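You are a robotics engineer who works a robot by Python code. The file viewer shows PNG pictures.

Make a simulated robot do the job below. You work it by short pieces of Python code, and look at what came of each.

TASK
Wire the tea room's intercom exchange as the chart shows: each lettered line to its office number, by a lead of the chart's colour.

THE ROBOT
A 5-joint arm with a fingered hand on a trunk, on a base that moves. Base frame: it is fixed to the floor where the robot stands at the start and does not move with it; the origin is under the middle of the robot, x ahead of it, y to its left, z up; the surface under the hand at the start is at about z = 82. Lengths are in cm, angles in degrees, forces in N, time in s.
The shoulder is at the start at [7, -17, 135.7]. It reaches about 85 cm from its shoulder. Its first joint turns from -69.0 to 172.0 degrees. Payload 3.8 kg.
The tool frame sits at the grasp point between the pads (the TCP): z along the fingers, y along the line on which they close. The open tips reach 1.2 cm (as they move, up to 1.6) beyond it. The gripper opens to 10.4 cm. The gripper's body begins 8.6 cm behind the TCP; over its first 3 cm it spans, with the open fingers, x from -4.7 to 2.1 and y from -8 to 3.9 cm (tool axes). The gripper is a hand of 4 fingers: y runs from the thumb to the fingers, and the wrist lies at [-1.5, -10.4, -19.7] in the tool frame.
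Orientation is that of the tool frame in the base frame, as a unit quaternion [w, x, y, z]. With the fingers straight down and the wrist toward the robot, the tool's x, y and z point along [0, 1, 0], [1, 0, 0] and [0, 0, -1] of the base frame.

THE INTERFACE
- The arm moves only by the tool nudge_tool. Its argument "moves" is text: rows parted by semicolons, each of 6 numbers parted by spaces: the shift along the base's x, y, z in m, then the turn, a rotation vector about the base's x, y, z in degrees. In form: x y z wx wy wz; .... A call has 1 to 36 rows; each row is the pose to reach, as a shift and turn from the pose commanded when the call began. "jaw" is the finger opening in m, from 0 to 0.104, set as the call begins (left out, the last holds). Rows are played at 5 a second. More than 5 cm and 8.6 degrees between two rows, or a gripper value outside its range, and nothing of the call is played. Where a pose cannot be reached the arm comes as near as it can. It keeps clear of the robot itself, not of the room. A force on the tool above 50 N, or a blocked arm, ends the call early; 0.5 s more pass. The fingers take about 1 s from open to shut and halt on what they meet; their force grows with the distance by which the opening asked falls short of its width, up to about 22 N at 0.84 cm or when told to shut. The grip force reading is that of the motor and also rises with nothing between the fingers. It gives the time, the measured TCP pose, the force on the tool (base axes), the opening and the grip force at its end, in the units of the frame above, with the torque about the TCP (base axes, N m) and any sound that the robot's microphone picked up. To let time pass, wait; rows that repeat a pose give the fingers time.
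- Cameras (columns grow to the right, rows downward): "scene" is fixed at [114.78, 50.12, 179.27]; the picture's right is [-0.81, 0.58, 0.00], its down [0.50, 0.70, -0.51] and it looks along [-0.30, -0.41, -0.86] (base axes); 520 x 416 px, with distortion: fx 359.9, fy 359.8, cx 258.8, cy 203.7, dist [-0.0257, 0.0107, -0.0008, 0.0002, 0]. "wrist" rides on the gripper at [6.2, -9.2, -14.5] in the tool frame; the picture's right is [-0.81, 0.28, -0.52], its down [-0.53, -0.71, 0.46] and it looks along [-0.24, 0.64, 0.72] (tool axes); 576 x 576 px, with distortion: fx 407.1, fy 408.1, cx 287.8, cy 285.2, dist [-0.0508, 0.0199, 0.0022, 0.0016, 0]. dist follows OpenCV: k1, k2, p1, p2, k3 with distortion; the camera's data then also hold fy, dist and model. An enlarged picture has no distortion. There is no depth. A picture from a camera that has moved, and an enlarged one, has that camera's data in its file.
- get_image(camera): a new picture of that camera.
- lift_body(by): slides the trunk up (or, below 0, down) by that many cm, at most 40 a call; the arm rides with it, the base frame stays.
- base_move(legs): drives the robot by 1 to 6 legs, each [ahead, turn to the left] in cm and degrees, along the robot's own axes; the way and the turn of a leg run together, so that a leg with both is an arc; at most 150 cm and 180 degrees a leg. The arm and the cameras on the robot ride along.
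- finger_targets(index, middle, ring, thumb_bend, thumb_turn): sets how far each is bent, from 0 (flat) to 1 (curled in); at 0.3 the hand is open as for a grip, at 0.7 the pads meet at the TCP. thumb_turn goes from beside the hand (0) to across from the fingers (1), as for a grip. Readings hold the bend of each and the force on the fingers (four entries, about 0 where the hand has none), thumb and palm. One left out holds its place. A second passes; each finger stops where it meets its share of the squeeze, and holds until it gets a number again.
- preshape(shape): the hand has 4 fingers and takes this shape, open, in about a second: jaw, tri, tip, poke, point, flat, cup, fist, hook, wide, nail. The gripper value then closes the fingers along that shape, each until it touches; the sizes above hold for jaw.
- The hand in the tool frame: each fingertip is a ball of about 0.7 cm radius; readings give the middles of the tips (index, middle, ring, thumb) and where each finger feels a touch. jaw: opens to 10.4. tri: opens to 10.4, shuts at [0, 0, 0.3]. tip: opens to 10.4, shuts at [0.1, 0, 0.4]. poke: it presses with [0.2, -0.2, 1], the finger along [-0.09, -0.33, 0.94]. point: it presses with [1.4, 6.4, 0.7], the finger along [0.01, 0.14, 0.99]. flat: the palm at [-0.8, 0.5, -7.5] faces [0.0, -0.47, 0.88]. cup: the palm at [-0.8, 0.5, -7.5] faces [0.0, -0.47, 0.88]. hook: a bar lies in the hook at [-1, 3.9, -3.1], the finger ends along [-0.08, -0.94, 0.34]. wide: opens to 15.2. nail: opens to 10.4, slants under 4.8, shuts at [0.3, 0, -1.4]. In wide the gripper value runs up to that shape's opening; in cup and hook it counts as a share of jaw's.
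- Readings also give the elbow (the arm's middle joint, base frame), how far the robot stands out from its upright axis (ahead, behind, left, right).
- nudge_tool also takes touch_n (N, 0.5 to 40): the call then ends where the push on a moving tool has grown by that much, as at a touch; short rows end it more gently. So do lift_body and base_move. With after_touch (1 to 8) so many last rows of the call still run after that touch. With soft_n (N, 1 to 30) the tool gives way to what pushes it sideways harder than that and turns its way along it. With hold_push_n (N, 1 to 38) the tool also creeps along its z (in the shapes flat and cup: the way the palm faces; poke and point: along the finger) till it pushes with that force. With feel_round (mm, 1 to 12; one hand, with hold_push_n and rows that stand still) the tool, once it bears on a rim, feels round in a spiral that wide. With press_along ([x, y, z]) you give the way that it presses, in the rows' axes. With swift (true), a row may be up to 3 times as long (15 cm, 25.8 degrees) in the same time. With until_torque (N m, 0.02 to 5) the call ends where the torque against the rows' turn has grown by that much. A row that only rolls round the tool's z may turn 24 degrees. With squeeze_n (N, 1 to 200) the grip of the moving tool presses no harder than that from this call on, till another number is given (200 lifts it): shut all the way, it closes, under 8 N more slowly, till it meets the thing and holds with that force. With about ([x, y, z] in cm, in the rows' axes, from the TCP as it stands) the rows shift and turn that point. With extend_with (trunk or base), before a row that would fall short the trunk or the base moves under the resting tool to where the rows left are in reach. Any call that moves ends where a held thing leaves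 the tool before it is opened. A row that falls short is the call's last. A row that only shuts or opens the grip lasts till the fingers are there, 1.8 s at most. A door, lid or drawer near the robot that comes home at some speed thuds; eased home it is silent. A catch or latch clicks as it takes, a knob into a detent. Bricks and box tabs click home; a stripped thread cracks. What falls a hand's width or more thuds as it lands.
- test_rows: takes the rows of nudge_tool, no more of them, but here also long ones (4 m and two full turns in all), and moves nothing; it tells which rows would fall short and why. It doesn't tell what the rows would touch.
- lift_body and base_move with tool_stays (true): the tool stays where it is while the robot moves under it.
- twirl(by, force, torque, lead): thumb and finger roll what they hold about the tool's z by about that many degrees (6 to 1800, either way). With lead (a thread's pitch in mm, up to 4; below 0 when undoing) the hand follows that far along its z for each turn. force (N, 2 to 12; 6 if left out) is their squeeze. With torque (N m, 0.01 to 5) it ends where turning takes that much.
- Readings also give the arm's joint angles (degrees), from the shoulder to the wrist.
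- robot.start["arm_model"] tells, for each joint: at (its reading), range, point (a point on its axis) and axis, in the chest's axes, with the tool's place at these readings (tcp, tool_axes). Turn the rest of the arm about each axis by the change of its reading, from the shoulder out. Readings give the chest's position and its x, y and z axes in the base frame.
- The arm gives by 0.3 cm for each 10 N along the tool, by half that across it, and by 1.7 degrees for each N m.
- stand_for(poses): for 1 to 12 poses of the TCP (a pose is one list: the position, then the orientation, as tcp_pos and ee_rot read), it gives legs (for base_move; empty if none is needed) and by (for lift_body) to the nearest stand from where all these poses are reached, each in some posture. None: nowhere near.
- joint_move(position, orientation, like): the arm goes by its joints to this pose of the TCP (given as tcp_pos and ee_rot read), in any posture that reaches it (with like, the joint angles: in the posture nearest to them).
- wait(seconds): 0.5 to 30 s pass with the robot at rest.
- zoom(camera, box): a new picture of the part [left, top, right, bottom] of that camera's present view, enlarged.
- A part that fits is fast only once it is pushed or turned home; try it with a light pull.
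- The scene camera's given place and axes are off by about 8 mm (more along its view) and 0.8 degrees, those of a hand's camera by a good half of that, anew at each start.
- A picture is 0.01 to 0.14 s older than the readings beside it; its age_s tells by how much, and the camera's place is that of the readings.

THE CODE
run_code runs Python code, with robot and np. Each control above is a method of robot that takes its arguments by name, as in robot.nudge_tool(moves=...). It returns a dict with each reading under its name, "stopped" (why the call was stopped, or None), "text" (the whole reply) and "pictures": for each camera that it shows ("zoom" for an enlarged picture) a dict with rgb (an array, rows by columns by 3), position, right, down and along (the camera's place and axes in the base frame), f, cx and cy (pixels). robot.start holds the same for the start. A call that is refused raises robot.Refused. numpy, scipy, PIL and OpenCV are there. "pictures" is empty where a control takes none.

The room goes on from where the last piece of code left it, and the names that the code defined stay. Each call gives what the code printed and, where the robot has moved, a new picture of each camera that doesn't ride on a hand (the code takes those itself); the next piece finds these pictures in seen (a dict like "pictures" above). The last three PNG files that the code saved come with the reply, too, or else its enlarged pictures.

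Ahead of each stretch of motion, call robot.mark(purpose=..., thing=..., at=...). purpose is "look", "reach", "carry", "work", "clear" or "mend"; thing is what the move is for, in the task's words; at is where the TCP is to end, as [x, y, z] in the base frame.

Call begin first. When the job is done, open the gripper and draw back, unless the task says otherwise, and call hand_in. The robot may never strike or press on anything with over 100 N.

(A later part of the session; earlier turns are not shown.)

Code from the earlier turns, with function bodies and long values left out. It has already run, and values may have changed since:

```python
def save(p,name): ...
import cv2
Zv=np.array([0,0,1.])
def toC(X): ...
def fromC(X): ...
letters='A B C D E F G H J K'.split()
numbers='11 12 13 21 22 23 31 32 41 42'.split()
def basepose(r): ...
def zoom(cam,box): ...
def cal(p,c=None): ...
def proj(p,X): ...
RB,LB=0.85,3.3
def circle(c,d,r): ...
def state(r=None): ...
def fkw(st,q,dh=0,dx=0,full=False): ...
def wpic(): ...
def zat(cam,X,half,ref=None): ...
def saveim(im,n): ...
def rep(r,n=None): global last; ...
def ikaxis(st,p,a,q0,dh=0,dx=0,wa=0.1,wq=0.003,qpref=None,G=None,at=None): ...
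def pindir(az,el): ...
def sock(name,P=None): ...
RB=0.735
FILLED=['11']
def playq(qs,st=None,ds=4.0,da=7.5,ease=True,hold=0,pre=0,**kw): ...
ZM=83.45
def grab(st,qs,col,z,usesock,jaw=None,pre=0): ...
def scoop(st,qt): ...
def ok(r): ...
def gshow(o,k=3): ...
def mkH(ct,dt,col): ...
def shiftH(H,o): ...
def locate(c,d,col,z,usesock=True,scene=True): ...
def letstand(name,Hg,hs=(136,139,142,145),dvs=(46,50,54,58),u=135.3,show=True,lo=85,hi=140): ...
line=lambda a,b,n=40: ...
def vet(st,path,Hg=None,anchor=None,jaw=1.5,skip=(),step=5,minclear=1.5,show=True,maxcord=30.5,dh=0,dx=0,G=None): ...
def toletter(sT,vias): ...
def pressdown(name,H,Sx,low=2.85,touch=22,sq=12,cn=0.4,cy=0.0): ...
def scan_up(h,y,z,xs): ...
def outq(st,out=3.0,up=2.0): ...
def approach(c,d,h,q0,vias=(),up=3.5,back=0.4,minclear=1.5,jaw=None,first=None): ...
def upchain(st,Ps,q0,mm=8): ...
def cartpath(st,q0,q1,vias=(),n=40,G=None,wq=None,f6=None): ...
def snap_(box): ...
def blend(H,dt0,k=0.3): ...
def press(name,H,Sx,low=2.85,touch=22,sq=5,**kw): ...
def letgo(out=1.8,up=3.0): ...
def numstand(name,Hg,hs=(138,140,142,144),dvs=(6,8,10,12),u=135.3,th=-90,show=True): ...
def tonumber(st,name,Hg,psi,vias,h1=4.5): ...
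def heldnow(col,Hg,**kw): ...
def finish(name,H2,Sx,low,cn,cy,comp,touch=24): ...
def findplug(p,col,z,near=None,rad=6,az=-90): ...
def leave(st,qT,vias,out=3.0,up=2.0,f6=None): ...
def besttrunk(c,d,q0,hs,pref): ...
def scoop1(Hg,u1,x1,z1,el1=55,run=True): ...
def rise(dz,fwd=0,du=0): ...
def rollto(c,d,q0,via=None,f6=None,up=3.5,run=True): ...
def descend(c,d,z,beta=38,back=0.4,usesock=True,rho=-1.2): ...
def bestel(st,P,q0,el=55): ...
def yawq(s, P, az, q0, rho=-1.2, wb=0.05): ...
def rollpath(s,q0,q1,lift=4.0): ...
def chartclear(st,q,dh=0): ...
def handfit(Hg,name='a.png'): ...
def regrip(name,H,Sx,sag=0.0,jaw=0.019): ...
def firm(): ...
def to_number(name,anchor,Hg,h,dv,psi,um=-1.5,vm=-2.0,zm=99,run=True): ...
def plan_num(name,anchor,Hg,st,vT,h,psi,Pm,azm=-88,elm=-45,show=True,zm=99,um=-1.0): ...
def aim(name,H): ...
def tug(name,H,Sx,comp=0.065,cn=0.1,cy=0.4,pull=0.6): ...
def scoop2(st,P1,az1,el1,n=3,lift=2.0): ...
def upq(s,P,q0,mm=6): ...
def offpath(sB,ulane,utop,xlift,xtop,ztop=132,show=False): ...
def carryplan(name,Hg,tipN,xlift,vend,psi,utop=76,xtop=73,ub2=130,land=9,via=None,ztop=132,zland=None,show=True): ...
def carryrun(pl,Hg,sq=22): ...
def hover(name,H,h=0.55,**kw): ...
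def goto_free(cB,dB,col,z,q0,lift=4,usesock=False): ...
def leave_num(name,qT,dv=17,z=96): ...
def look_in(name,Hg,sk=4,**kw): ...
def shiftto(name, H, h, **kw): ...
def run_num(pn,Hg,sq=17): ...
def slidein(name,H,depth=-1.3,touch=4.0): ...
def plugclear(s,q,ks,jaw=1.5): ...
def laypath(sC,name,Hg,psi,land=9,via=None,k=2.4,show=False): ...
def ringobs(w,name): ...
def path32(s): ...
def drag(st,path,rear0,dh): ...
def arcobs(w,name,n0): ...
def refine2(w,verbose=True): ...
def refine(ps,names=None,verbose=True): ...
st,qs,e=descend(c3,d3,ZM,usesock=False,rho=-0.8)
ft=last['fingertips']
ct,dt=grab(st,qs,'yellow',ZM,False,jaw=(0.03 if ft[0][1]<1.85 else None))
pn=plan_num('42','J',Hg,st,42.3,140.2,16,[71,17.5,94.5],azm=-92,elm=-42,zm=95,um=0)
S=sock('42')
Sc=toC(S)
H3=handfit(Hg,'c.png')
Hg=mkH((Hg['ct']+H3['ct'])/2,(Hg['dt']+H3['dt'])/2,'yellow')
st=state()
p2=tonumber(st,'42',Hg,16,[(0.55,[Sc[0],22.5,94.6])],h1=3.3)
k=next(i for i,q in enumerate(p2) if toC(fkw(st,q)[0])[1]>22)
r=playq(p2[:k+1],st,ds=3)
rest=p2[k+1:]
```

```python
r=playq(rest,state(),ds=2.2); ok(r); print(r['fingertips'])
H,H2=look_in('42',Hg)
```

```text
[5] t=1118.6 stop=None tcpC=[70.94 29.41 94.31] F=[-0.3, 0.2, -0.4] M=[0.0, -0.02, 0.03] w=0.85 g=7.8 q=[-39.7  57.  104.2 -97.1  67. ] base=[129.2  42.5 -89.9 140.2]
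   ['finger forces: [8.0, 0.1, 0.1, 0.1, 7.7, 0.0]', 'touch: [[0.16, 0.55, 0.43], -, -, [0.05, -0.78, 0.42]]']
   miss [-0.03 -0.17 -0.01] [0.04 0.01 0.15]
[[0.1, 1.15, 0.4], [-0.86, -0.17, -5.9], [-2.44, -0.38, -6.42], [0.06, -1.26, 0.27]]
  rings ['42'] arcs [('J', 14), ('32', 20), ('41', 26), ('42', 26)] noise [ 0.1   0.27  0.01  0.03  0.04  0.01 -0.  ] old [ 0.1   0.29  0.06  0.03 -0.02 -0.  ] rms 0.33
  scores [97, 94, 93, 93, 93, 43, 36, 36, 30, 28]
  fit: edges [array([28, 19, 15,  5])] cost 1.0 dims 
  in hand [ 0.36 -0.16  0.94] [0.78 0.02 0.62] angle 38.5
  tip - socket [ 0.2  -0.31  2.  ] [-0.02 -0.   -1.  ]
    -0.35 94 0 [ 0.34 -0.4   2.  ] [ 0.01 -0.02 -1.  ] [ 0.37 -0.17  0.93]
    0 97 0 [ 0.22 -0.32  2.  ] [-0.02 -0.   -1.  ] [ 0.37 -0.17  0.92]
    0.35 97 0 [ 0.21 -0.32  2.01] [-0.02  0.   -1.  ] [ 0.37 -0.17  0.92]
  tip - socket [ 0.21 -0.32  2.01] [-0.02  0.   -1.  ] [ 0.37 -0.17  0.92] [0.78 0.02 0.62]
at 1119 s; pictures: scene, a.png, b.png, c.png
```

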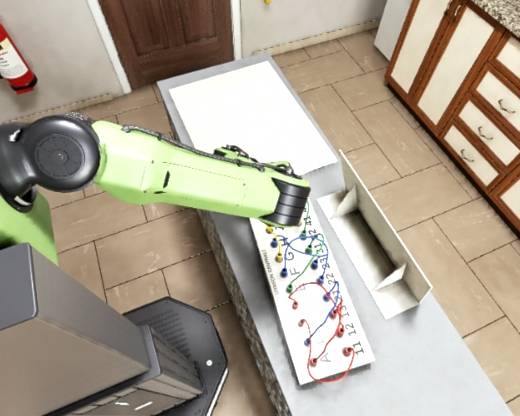

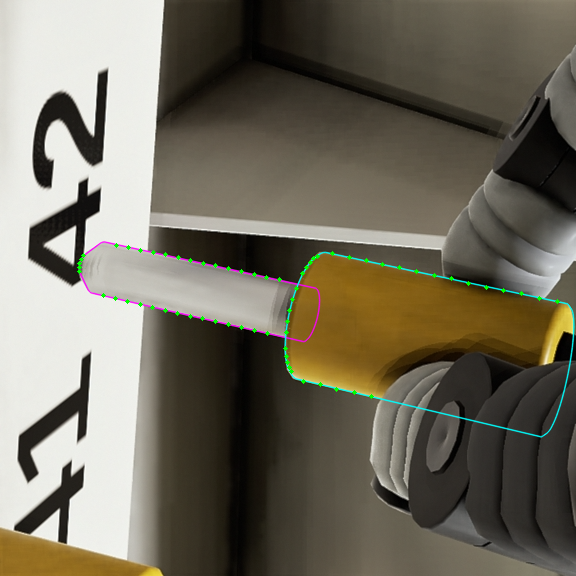

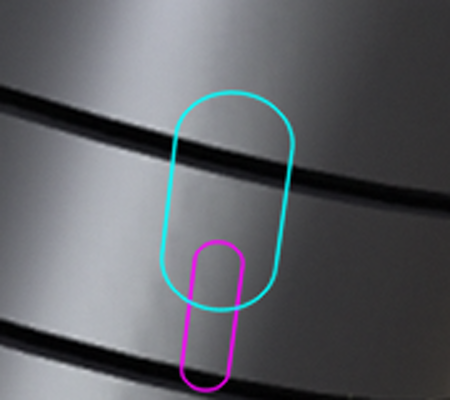

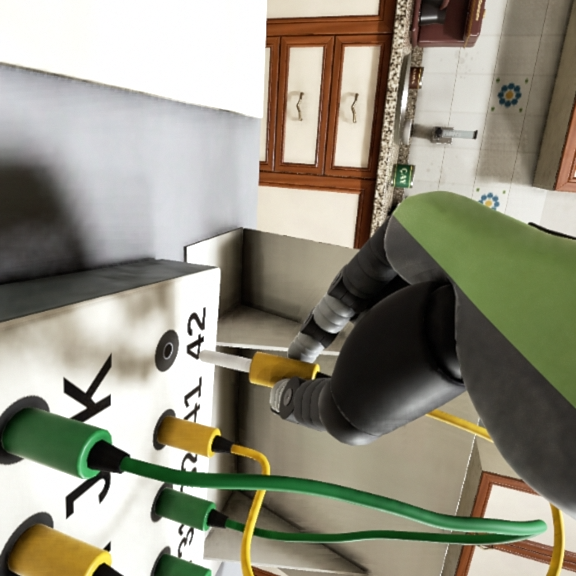

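```python
Hm=shiftH(H2,0.13); print(toC(Hm['tip']-sock('42')),Hm['ct'])
robot.mark(purpose='work',thing='yellow plug into office 42',at=[round(float(x),1) for x in sock('42')+Zv*3])
H,H2=hover('42',Hm,h=0.5); aim('42',H2)
```

```text
[ 0.11 -0.25  1.97] [ 0.32 -0.11  1.03]
  path [-40.  57. 103. -95.  67.] [-37.  54. 100. -96.  65.] err 0.0 margin 19
[3] t=1119.7 stop=None tcpC=[70.69 29.45 92.82] F=[-0.7, -0.7, 0.7] M=[0.0, 0.01, -0.02] w=0.85 g=7.7 q=[-36.8  54.4 100.3 -95.8  65.1] base=[129.2  42.5 -89.9 140.2]
   ['finger forces: [7.8, 0.0, 0.0, 0.0, 7.7, 0.0]', 'touch: [[0.04, 0.62, 0.46], -, -, [0.03, -0.81, 0.39]]']
   miss [-0.08 -0.25  0.07] [ 0.14 -0.13  0.17]
  rings ['42'] arcs [('K', 26), ('32', 21), ('41', 26), ('42', 26)] noise [ 0.1   0.17 -0.07 -0.02  0.04  0.17 -0.01] old [ 0.17  0.09 -0.04  0.01 -0.02 -0.  ] rms 0.32
  scores [94, 94, 93, 84, 84, 35, 33, 32, 29, 27]
  fit: edges [array([28, 19, 15,  5])] cost 2.0 dims 
  in hand [ 0.37 -0.18  0.9 ] [0.78 0.02 0.63] angle 38.8
  tip - socket [ 0.12 -0.17  0.59] [-0.  0. -1.]
    -0.35 85 0 [ 0.47 -0.4   0.58] [ 0.08 -0.05 -1.  ] [ 0.38 -0.17  0.94]
    0 94 0 [ 0.13 -0.18  0.59] [-0.  0. -1.] [ 0.37 -0.19  0.89]
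    0.35 95 0 [ 0.13 -0.17  0.59] [-0.    0.01 -1.  ] [ 0.37 -0.19  0.89]
  tip - socket [ 0.13 -0.17  0.59] [-0.    0.01 -1.  ] [ 0.37 -0.19  0.89] [0.78 0.02 0.63]
at 1120 s; pictures: scene, a.png, b.png, c.png
```

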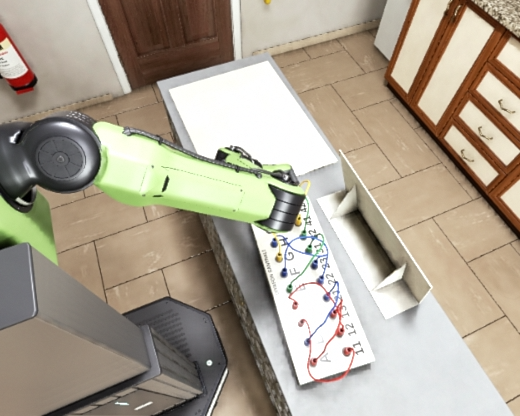

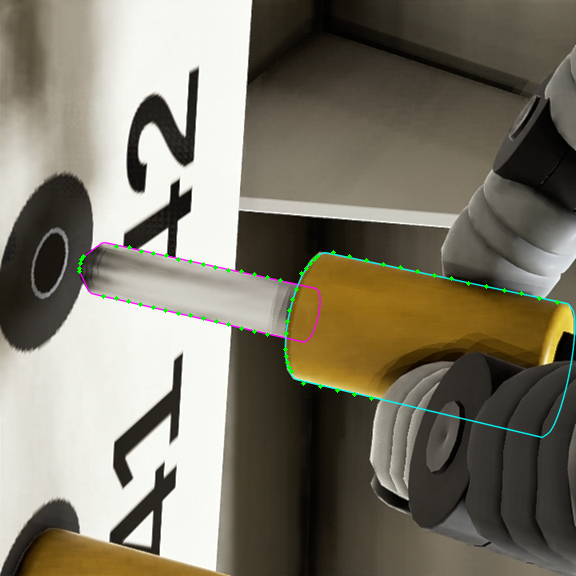

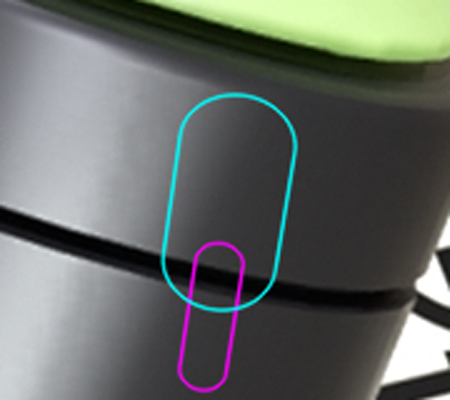

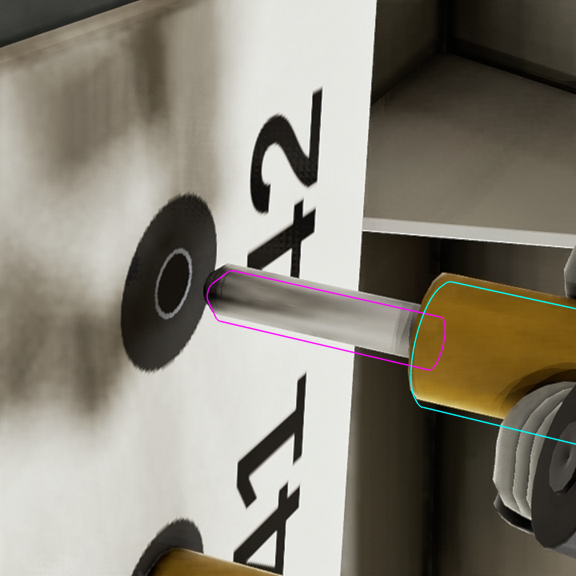

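```python
H2=shiftH(H2,0.1); print(toC(H2['tip']-sock('42')),H2['ct'])
Sx=slidein('42',H2)
```

```text
[ 0.05 -0.12  0.57] [ 0.34 -0.14  0.97]
  path [-38.  55. 101. -95.  66.] [-30.  50.  93. -97.  64.] err 0.0 margin 18
[9] t=1122.3 stop=stopped in row 9: the force on the tool changed by as much as was asked; the commanded pose now lies on the row's line, as far along as the tool got tcpC=[70.48 29.58 91.1 ] F=[-1.0, -0.7, 1.6] M=[-0.01, 0.03, 0.02] w=0.67 g=13.1 q=[-29.8  50.2  92.8 -97.6  63.9] base=[129.2  42.5 -89.9 140.2]
   ['finger forces: [13.3, 0.0, 0.0, 0.0, 12.4, 0.0]', 'touch: [[0.07, 0.64, 0.48], -, -, [0.04, -0.78, 0.42]]', "stopped in row 9: the force on the tool changed by as much as was asked; the commanded pose now lies on the row's line, as far along as the tool got"]
[[0.08, 1.0, 0.39], [-0.86, -0.17, -5.9], [-2.44, -0.38, -6.42], [0.03, -1.31, 0.27]]
  rings [] arcs [('K', 26), ('32', 26), ('41', 26), ('42', 24)] noise [ 0.04  0.11 -0.04 -0.01  0.06  0.13 -0.01] old [0. 0. 0. 0. 0. 0.] rms 0.16
  gap 1.82 pinch - socket [-0.12 -0.43  3.81]
at 1122 s; pictures: scene, a.png
```

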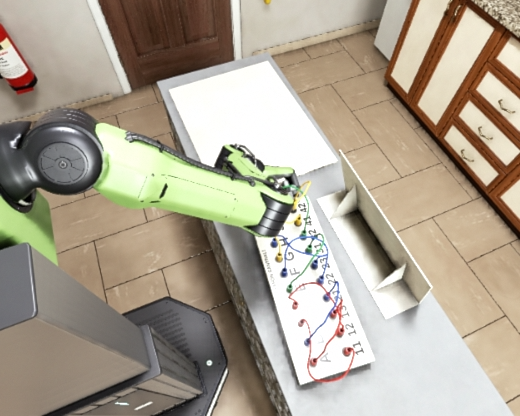

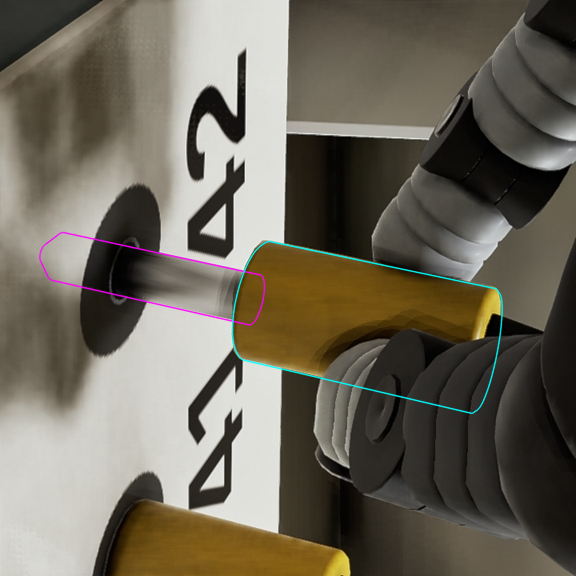

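```python
Sx=finish('42',H2,Sx,2.7,0.1,0.1,0.04)
```

```text
path [-35.  53.  98. -96.  65.] [-39.  56. 102. -94.  67.] err 0.0 margin 19
[5] t=1124.4 stop=None tcpC=[70.53 30.11 92.96] F=[-0.2, 0.1, -0.1] M=[0.02, 0.01, 0.04] w=1.79 g=0.1 q=[-39.7  55.7 101.6 -94.2  67. ] base=[129.2  42.5 -89.9 140.2]
   ['finger forces: [0.1, 0.0, 0.0, 0.0, 0.1, 0.0]']
   miss [-0.19 -0.02  0.05] [-0.05 -0.1   0.08]
  rings [] arcs [('K', 12), ('41', 9), ('42', 10)] noise [ 0.06  0.07 -0.17 -0.05 -0.02  0.26 -0.  ] old [0. 0. 0. 0. 0. 0.] rms 0.26
  gap 1.86 pinch - socket [-0.08 -0.02  5.63]
  path [-39.  55. 102. -94.  67.] [-39.  55. 102. -94.  67.] err 0.0 margin 21
[6] t=1126.1 stop=None tcpC=[70.63 29.95 92.95] F=[-0.6, -1.3, 0.1] M=[-0.04, 0.03, 0.01] w=0.0 g=4.5 q=[-39.2  55.5 101.5 -94.6  66.9] base=[129.2  42.5 -89.9 140.2]
   ['mean force: [-0.84, -0.15, 0.73]', 'finger forces: [6.6, 0.1, 0.0, 0.0, 5.0, 0.1]', 'touch: [[0.21, 0.2, 0.54], -, -, [0.11, -0.51, 0.31]]']
   miss [-0.11 -0.21  0.13] [ 0.02  0.05 -0.23]
[[0.13, 0.66, 0.43], [-0.9, -0.4, -5.52], [-2.55, -0.56, -6.32], [0.02, -1.12, 0.29]]
[12] t=1128.9 stop=None tcpC=[70.72 29.82 90.66] F=[-6.6, 0.4, 20.5] M=[0.04, 0.15, 0.02] w=0.0 g=4.4 q=[-26.9  48.6  89.5 -99.4  63.9] base=[129.3  42.5 -89.9 140.2]
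   ['finger forces: [20.6, 0.0, 0.0, 0.0, 4.4, 0.0]', 'touch: [[0.31, 0.72, 0.63], -, -, [-0.01, -0.33, 0.24]]', 'heard: snap']
   miss [-0.11 -0.27  0.73] [0.42 0.32 0.5 ]
[[0.16, 0.87, 0.55], [-0.88, -0.38, -5.7], [-2.55, -0.56, -6.32], [-0.22, -0.91, 0.3]]
  rings [] arcs [('K', 12), ('32', 16), ('41', 15), ('42', 14)] noise [ 0.16  0.13 -0.04 -0.09  0.02  0.08 -0.01] old [0. 0. 0. 0. 0. 0.] rms 0.19
  gap 0.14 pinch - socket [ 0.1  -0.17  3.41]
  force back,y -2.1 6.2 offset back,y 0.19 -0.01
at 1129 s; pictures: scene, a.png
```

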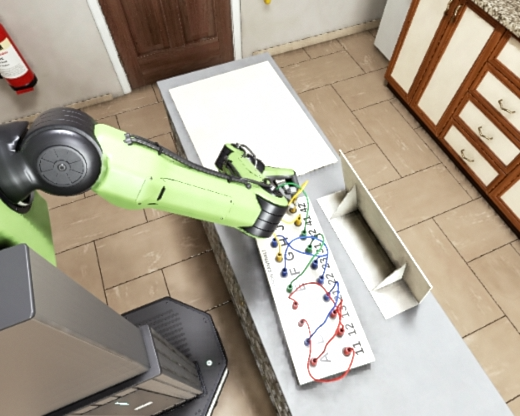

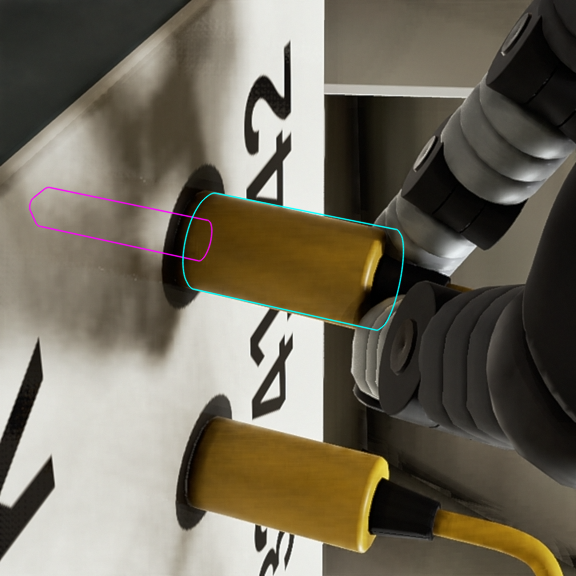

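```python
Sx=tug('42',H2,Sx,comp=0.045,cn=0.1,cy=0.1); FILLED.append('42')
st=state(); Sc=toC(sock('42'))
qT,ep,ea=ikaxis(st,fromC([88,0,104]),pindir(-85,-35),np.array([-15,35,105,-70,95.]),wa=0.005,wq=0.02); p,R,pts=fkw(st,qT,0,0,True); print(qT.round(),ea,toC(pts[3]).round(0),toC(pts[2]).round(0))
path=leave(st,qT,[(0.3,[Sc[0]+1.5,Sc[1]-13,96])],3.5,1.2,f6=lambda a:a**1.3); g=vet(st,path,jaw=2.6,skip=('42',),step=4)
```

```text
[6] t=1130.6 stop=None tcpC=[70.47 30.25 91.66] F=[-4.2, 1.7, 0.0] M=[0.04, 0.01, 0.01] w=0.0 g=5.5 q=[-34.9  52.5  97.2 -96.   65.4] base=[128.9  42.4 -89.9 140.1]
   ['mean force: [-2.77, 1.13, -0.28]', 'finger forces: [3.4, 0.0, 0.0, 0.0, 0.8, 0.0]', 'touch: [[0.63, 0.19, 0.48], -, -, [0.59, -0.36, 0.35]]']
   miss [-0.1   0.21 -0.85] [-0.33 -0.65 -0.38]
  rings [] arcs [('K', 19), ('32', 20), ('41', 26), ('42', 16)] noise [ 0.07  0.13  0.03 -0.11  0.07  0.08 -0.01] old [0. 0. 0. 0. 0. 0.] rms 0.23
  gap 0.14 pinch - socket [-0.08  0.2   4.44]
[-17.  51. 128. -83.  93.] 20.904752459187122 [ 97.  13. 121.] [ 86.  39. 119.]
    [-32.  53. 101. -98.  63.] [71.3 27.8 92.5] az-25 el-87 ('K', 4.2, 7) m 17 
    [-30.  54. 104. -97.  66.] [71.5 23.5 93.8] az-75 el-81 ('panel', 6.0, 6) m 18 
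    [-28.  56. 106. -96.  70.] [71.9 19.4 95.2] az-82 el-74 ('panel', 8.9, 6) m 19 
    [-26.  57. 108. -94.  74.] [72.5 15.5 96.7] az-83 el-66 ('panel', 12.4, 6) m 21 
    [-24.  58. 111. -92.  77.] [73.9 12.1 98.1] az-81 el-59 ('table', 14.2, 6) m 23 
    [-23.  58. 115. -91.  81.] [76.   9.1 99.3] az-77 el-52 ('table', 15.4, 6) m 24 
    [-21.  57. 118. -89.  84.] [ 78.5   6.3 100.6] az-74 el-45 ('table', 16.7, 6) m 26 
    [-20.  56. 122. -87.  87.] [ 81.5   3.8 101.8] az-71 el-37 ('table', 17.9, 6) m 22 
    [-18.  54. 125. -85.  90.] [ 84.7   1.8 103. ] az-68 el-30 ('table', 19.1, 6) m 19 
    [-17.  51. 128. -83.  93.] [ 88.  -0. 104.] az-66 el-22 ('table', 20.3, 6) m 16 
  vet {'cl': 2.5, 'cord': 0.0, 'tip': 99.0, 'dq': 1.2, 'm': 16.2} OK
at 1131 s; pictures: scene, b.png
```

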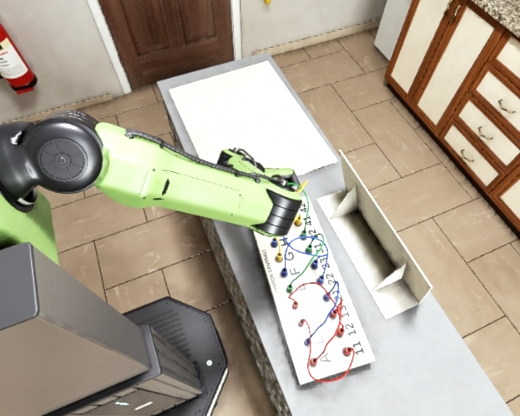

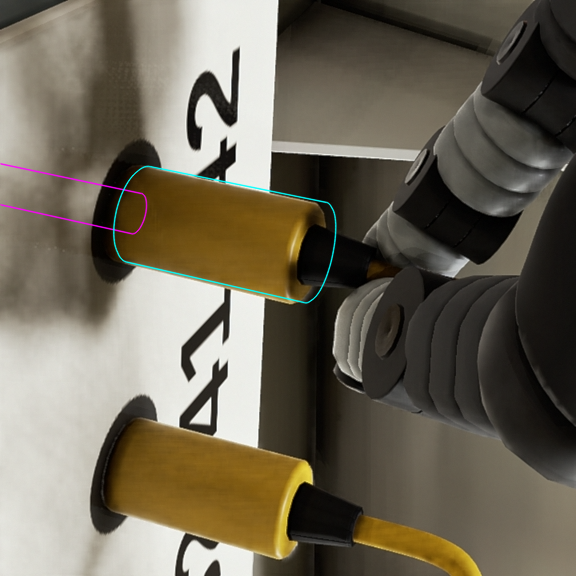

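```python
qT,ep,ea=ikaxis(st,fromC([88,-12,102]),pindir(-85,-35),np.array([5,30,95,-70,80.]),wa=0.002,wq=0.02); p,R,pts=fkw(st,qT,0,0,True); print(qT.round(),toC(pts[3]).round(0),toC(pts[2]).round(0))
path=leave(st,qT,[(0.25,[Sc[0]+1.5,Sc[1]-13,96])],3.5,1.2,f6=lambda a:a**1.3); assert vet(st,path,jaw=2.6,skip=('42',),step=8)
robot.mark(purpose='clear',thing='plug in office 42',at=[round(float(x),1) for x in fkw(st,path[-1])[0]])
k=next(i for i,q in enumerate(path) if np.linalg.norm(fkw(st,q)[0]-st['p'])>7.5)
r=playq(path[:k+1],st,pre=2,jaw=0.026,squeeze_n=8,touch_n=9,ease=False,ds=1.5); assert not r['stopped']
rest=path[k+1:]
save(zat('scene',fromC([73,28,95]),50),'a.png'); save(wpic(),'b.png')
```

```text
[  5.  35. 105. -73.  79.] [ 95.   2. 119.] [ 93.  30. 112.]
    [-29.  56. 106. -96.  65.] [71.7 21.1 94.8] az-73 el-79 ('panel', 7.7, 6) m 19 
    [-20.  56. 109. -90.  70.] [73.8  9.9 97.9] az-74 el-60 ('table', 14.1, 6) m 25 
    [-10.  51. 110. -83.  74.] [77.9  1.1 99.9] az-70 el-43 ('table', 16.1, 6) m 32 
    [ -2.  43. 108. -78.  77.] [ 82.8  -6.  101.2] az-67 el-27 ('table', 17.5, 6) m 36 
    [  5.  35. 105. -73.  79.] [ 88. -12. 102.] az-66 el-14 ('table', 18.5, 6) m 39 
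  vet {'cl': 2.6, 'cord': 0.0, 'tip': 99.0, 'dq': 1.3, 'm': 16.9} OK
[9] t=1136.1 stop=None tcpC=[72.15 21.96 94.79] F=[-0.7, 0.6, 0.1] M=[-0.02, 0.0, 0.0] w=2.72 g=0.1 q=[-30.   55.2 104.7 -96.2  64.9] base=[129.1  42.4 -89.9 140.2]
   ['finger forces: [0.1, 0.0, 0.0, 0.0, 0.0, 0.1]']
   miss [ 0.1  -0.08  0.  ] [-0.22  0.03  0.05]
at 1136 s; pictures: scene, a.png, b.png
```

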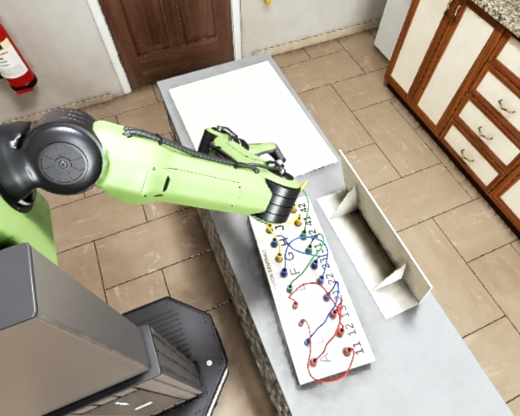

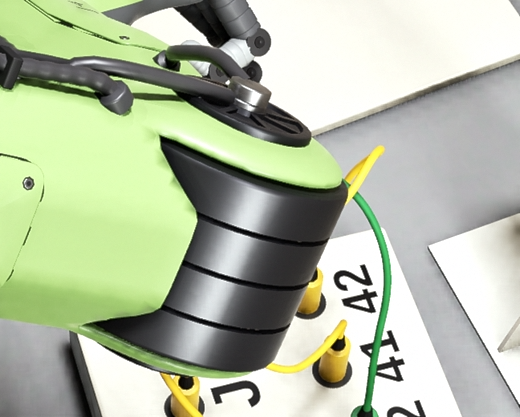

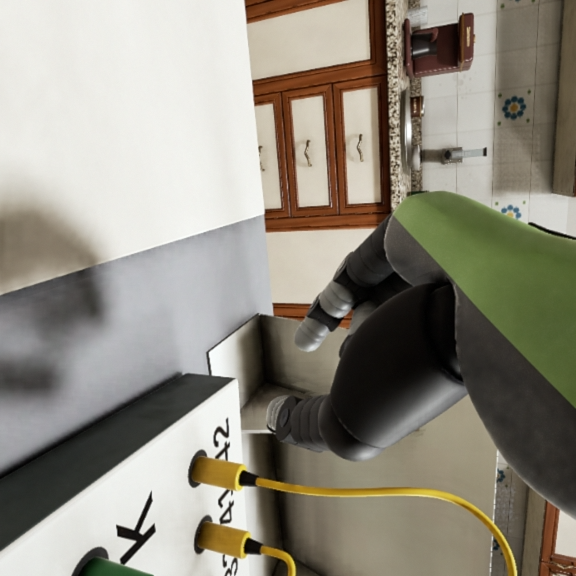

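```python
r=playq(rest,state(),jaw=0.07); assert not r['stopped']
save(zoom('scene',[240,175,350,263]),'a.png'); save(zoom('scene',[255,235,365,323]),'b.png'); save(zoom('scene',[275,305,385,393]),'c.png')
```

```text
[11] t=1138.8 stop=None tcpC=[ 88.29 -11.71 102.78] F=[-0.4, -0.4, 0.6] M=[-0.01, -0.01, -0.07] w=6.92 g=0.1 q=[  5.2  34.4 104.9 -72.8  79.3] base=[129.1  42.4 -89.9 140.2]
   ['finger forces: [0.0, 0.1, 0.0, 0.1, 0.0, 0.0]']
   miss [ 0.03  0.01 -0.14] [ 0.14 -0.01  0.14]
at 1139 s; pictures: scene, a.png, b.png, c.png
```

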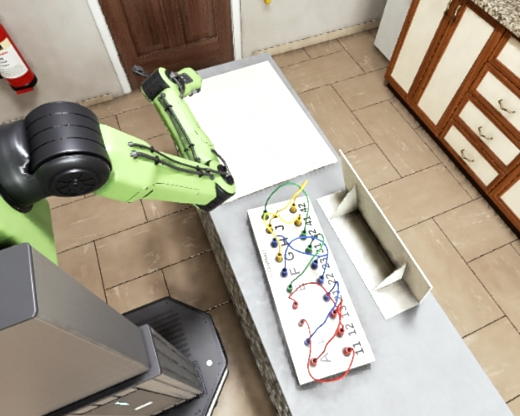

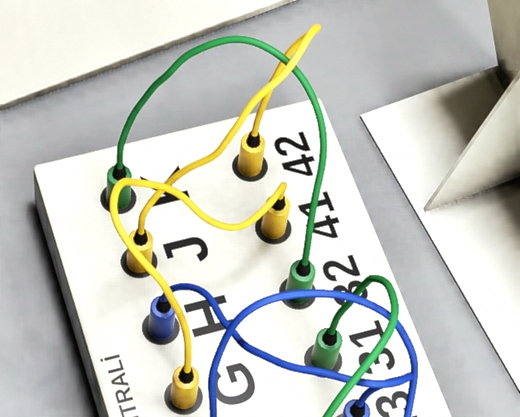

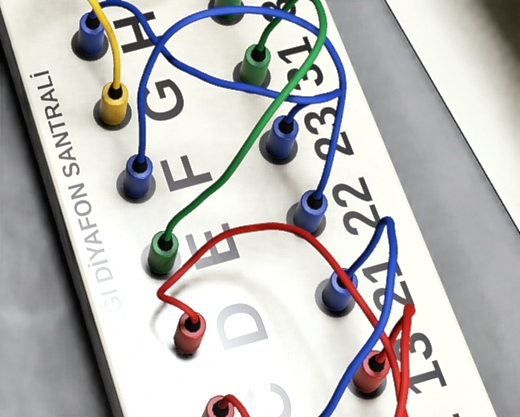

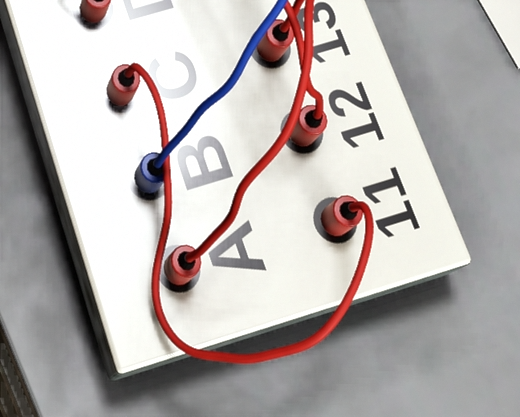

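```python
tiles=[]
for k in letters+numbers:
    S=sock(k); z=zat('scene',S+Zv*1.5,12); pz=cal(z); im=z['rgb'].copy()
    cv2.polylines(im,[np.round(proj(pz,circle(S+Zv*LB,Zv,RB))).astype(np.int32)],True,(0,255,255),1)
    u,v=proj(pz,S+Zv*1.8)[0]; u,v=int(u),int(v); hh=int(2.6*pz['f']/np.linalg.norm(S-pz['position']))
    t=cv2.resize(im[max(v-hh,0):v+hh,max(u-hh,0):u+hh],(200,200),interpolation=cv2.INTER_AREA); cv2.putText(t,k,(4,22),0,0.8,(255,0,255),2); tiles.append(t)
saveim(np.vstack([np.hstack(tiles[i:i+5]) for i in range(0,20,5)]),'a.png')
print(sorted(FILLED),len(FILLED))
```

```text
['11', '12', '13', '21', '22', '23', '31', '32', '41', '42', 'A', 'B', 'C', 'D', 'E', 'F', 'G', 'H', 'J', 'K'] 20
at 1139 s; pictures: a.png
```

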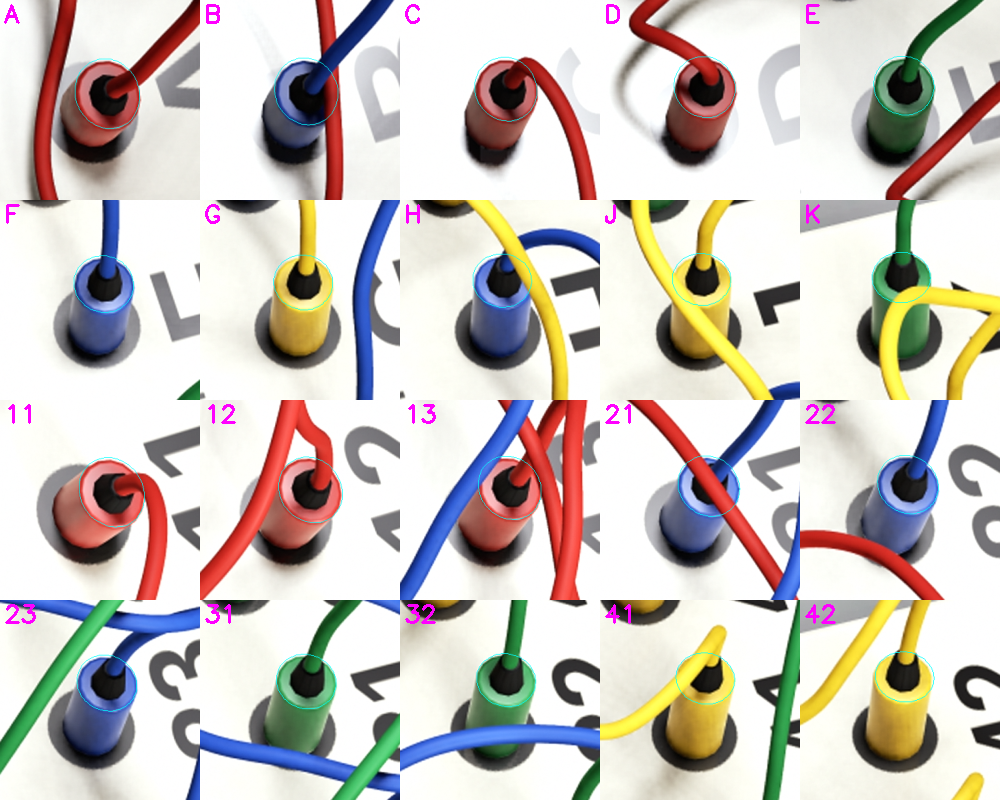

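Request:
hand_in()

```text
Handed in.
```

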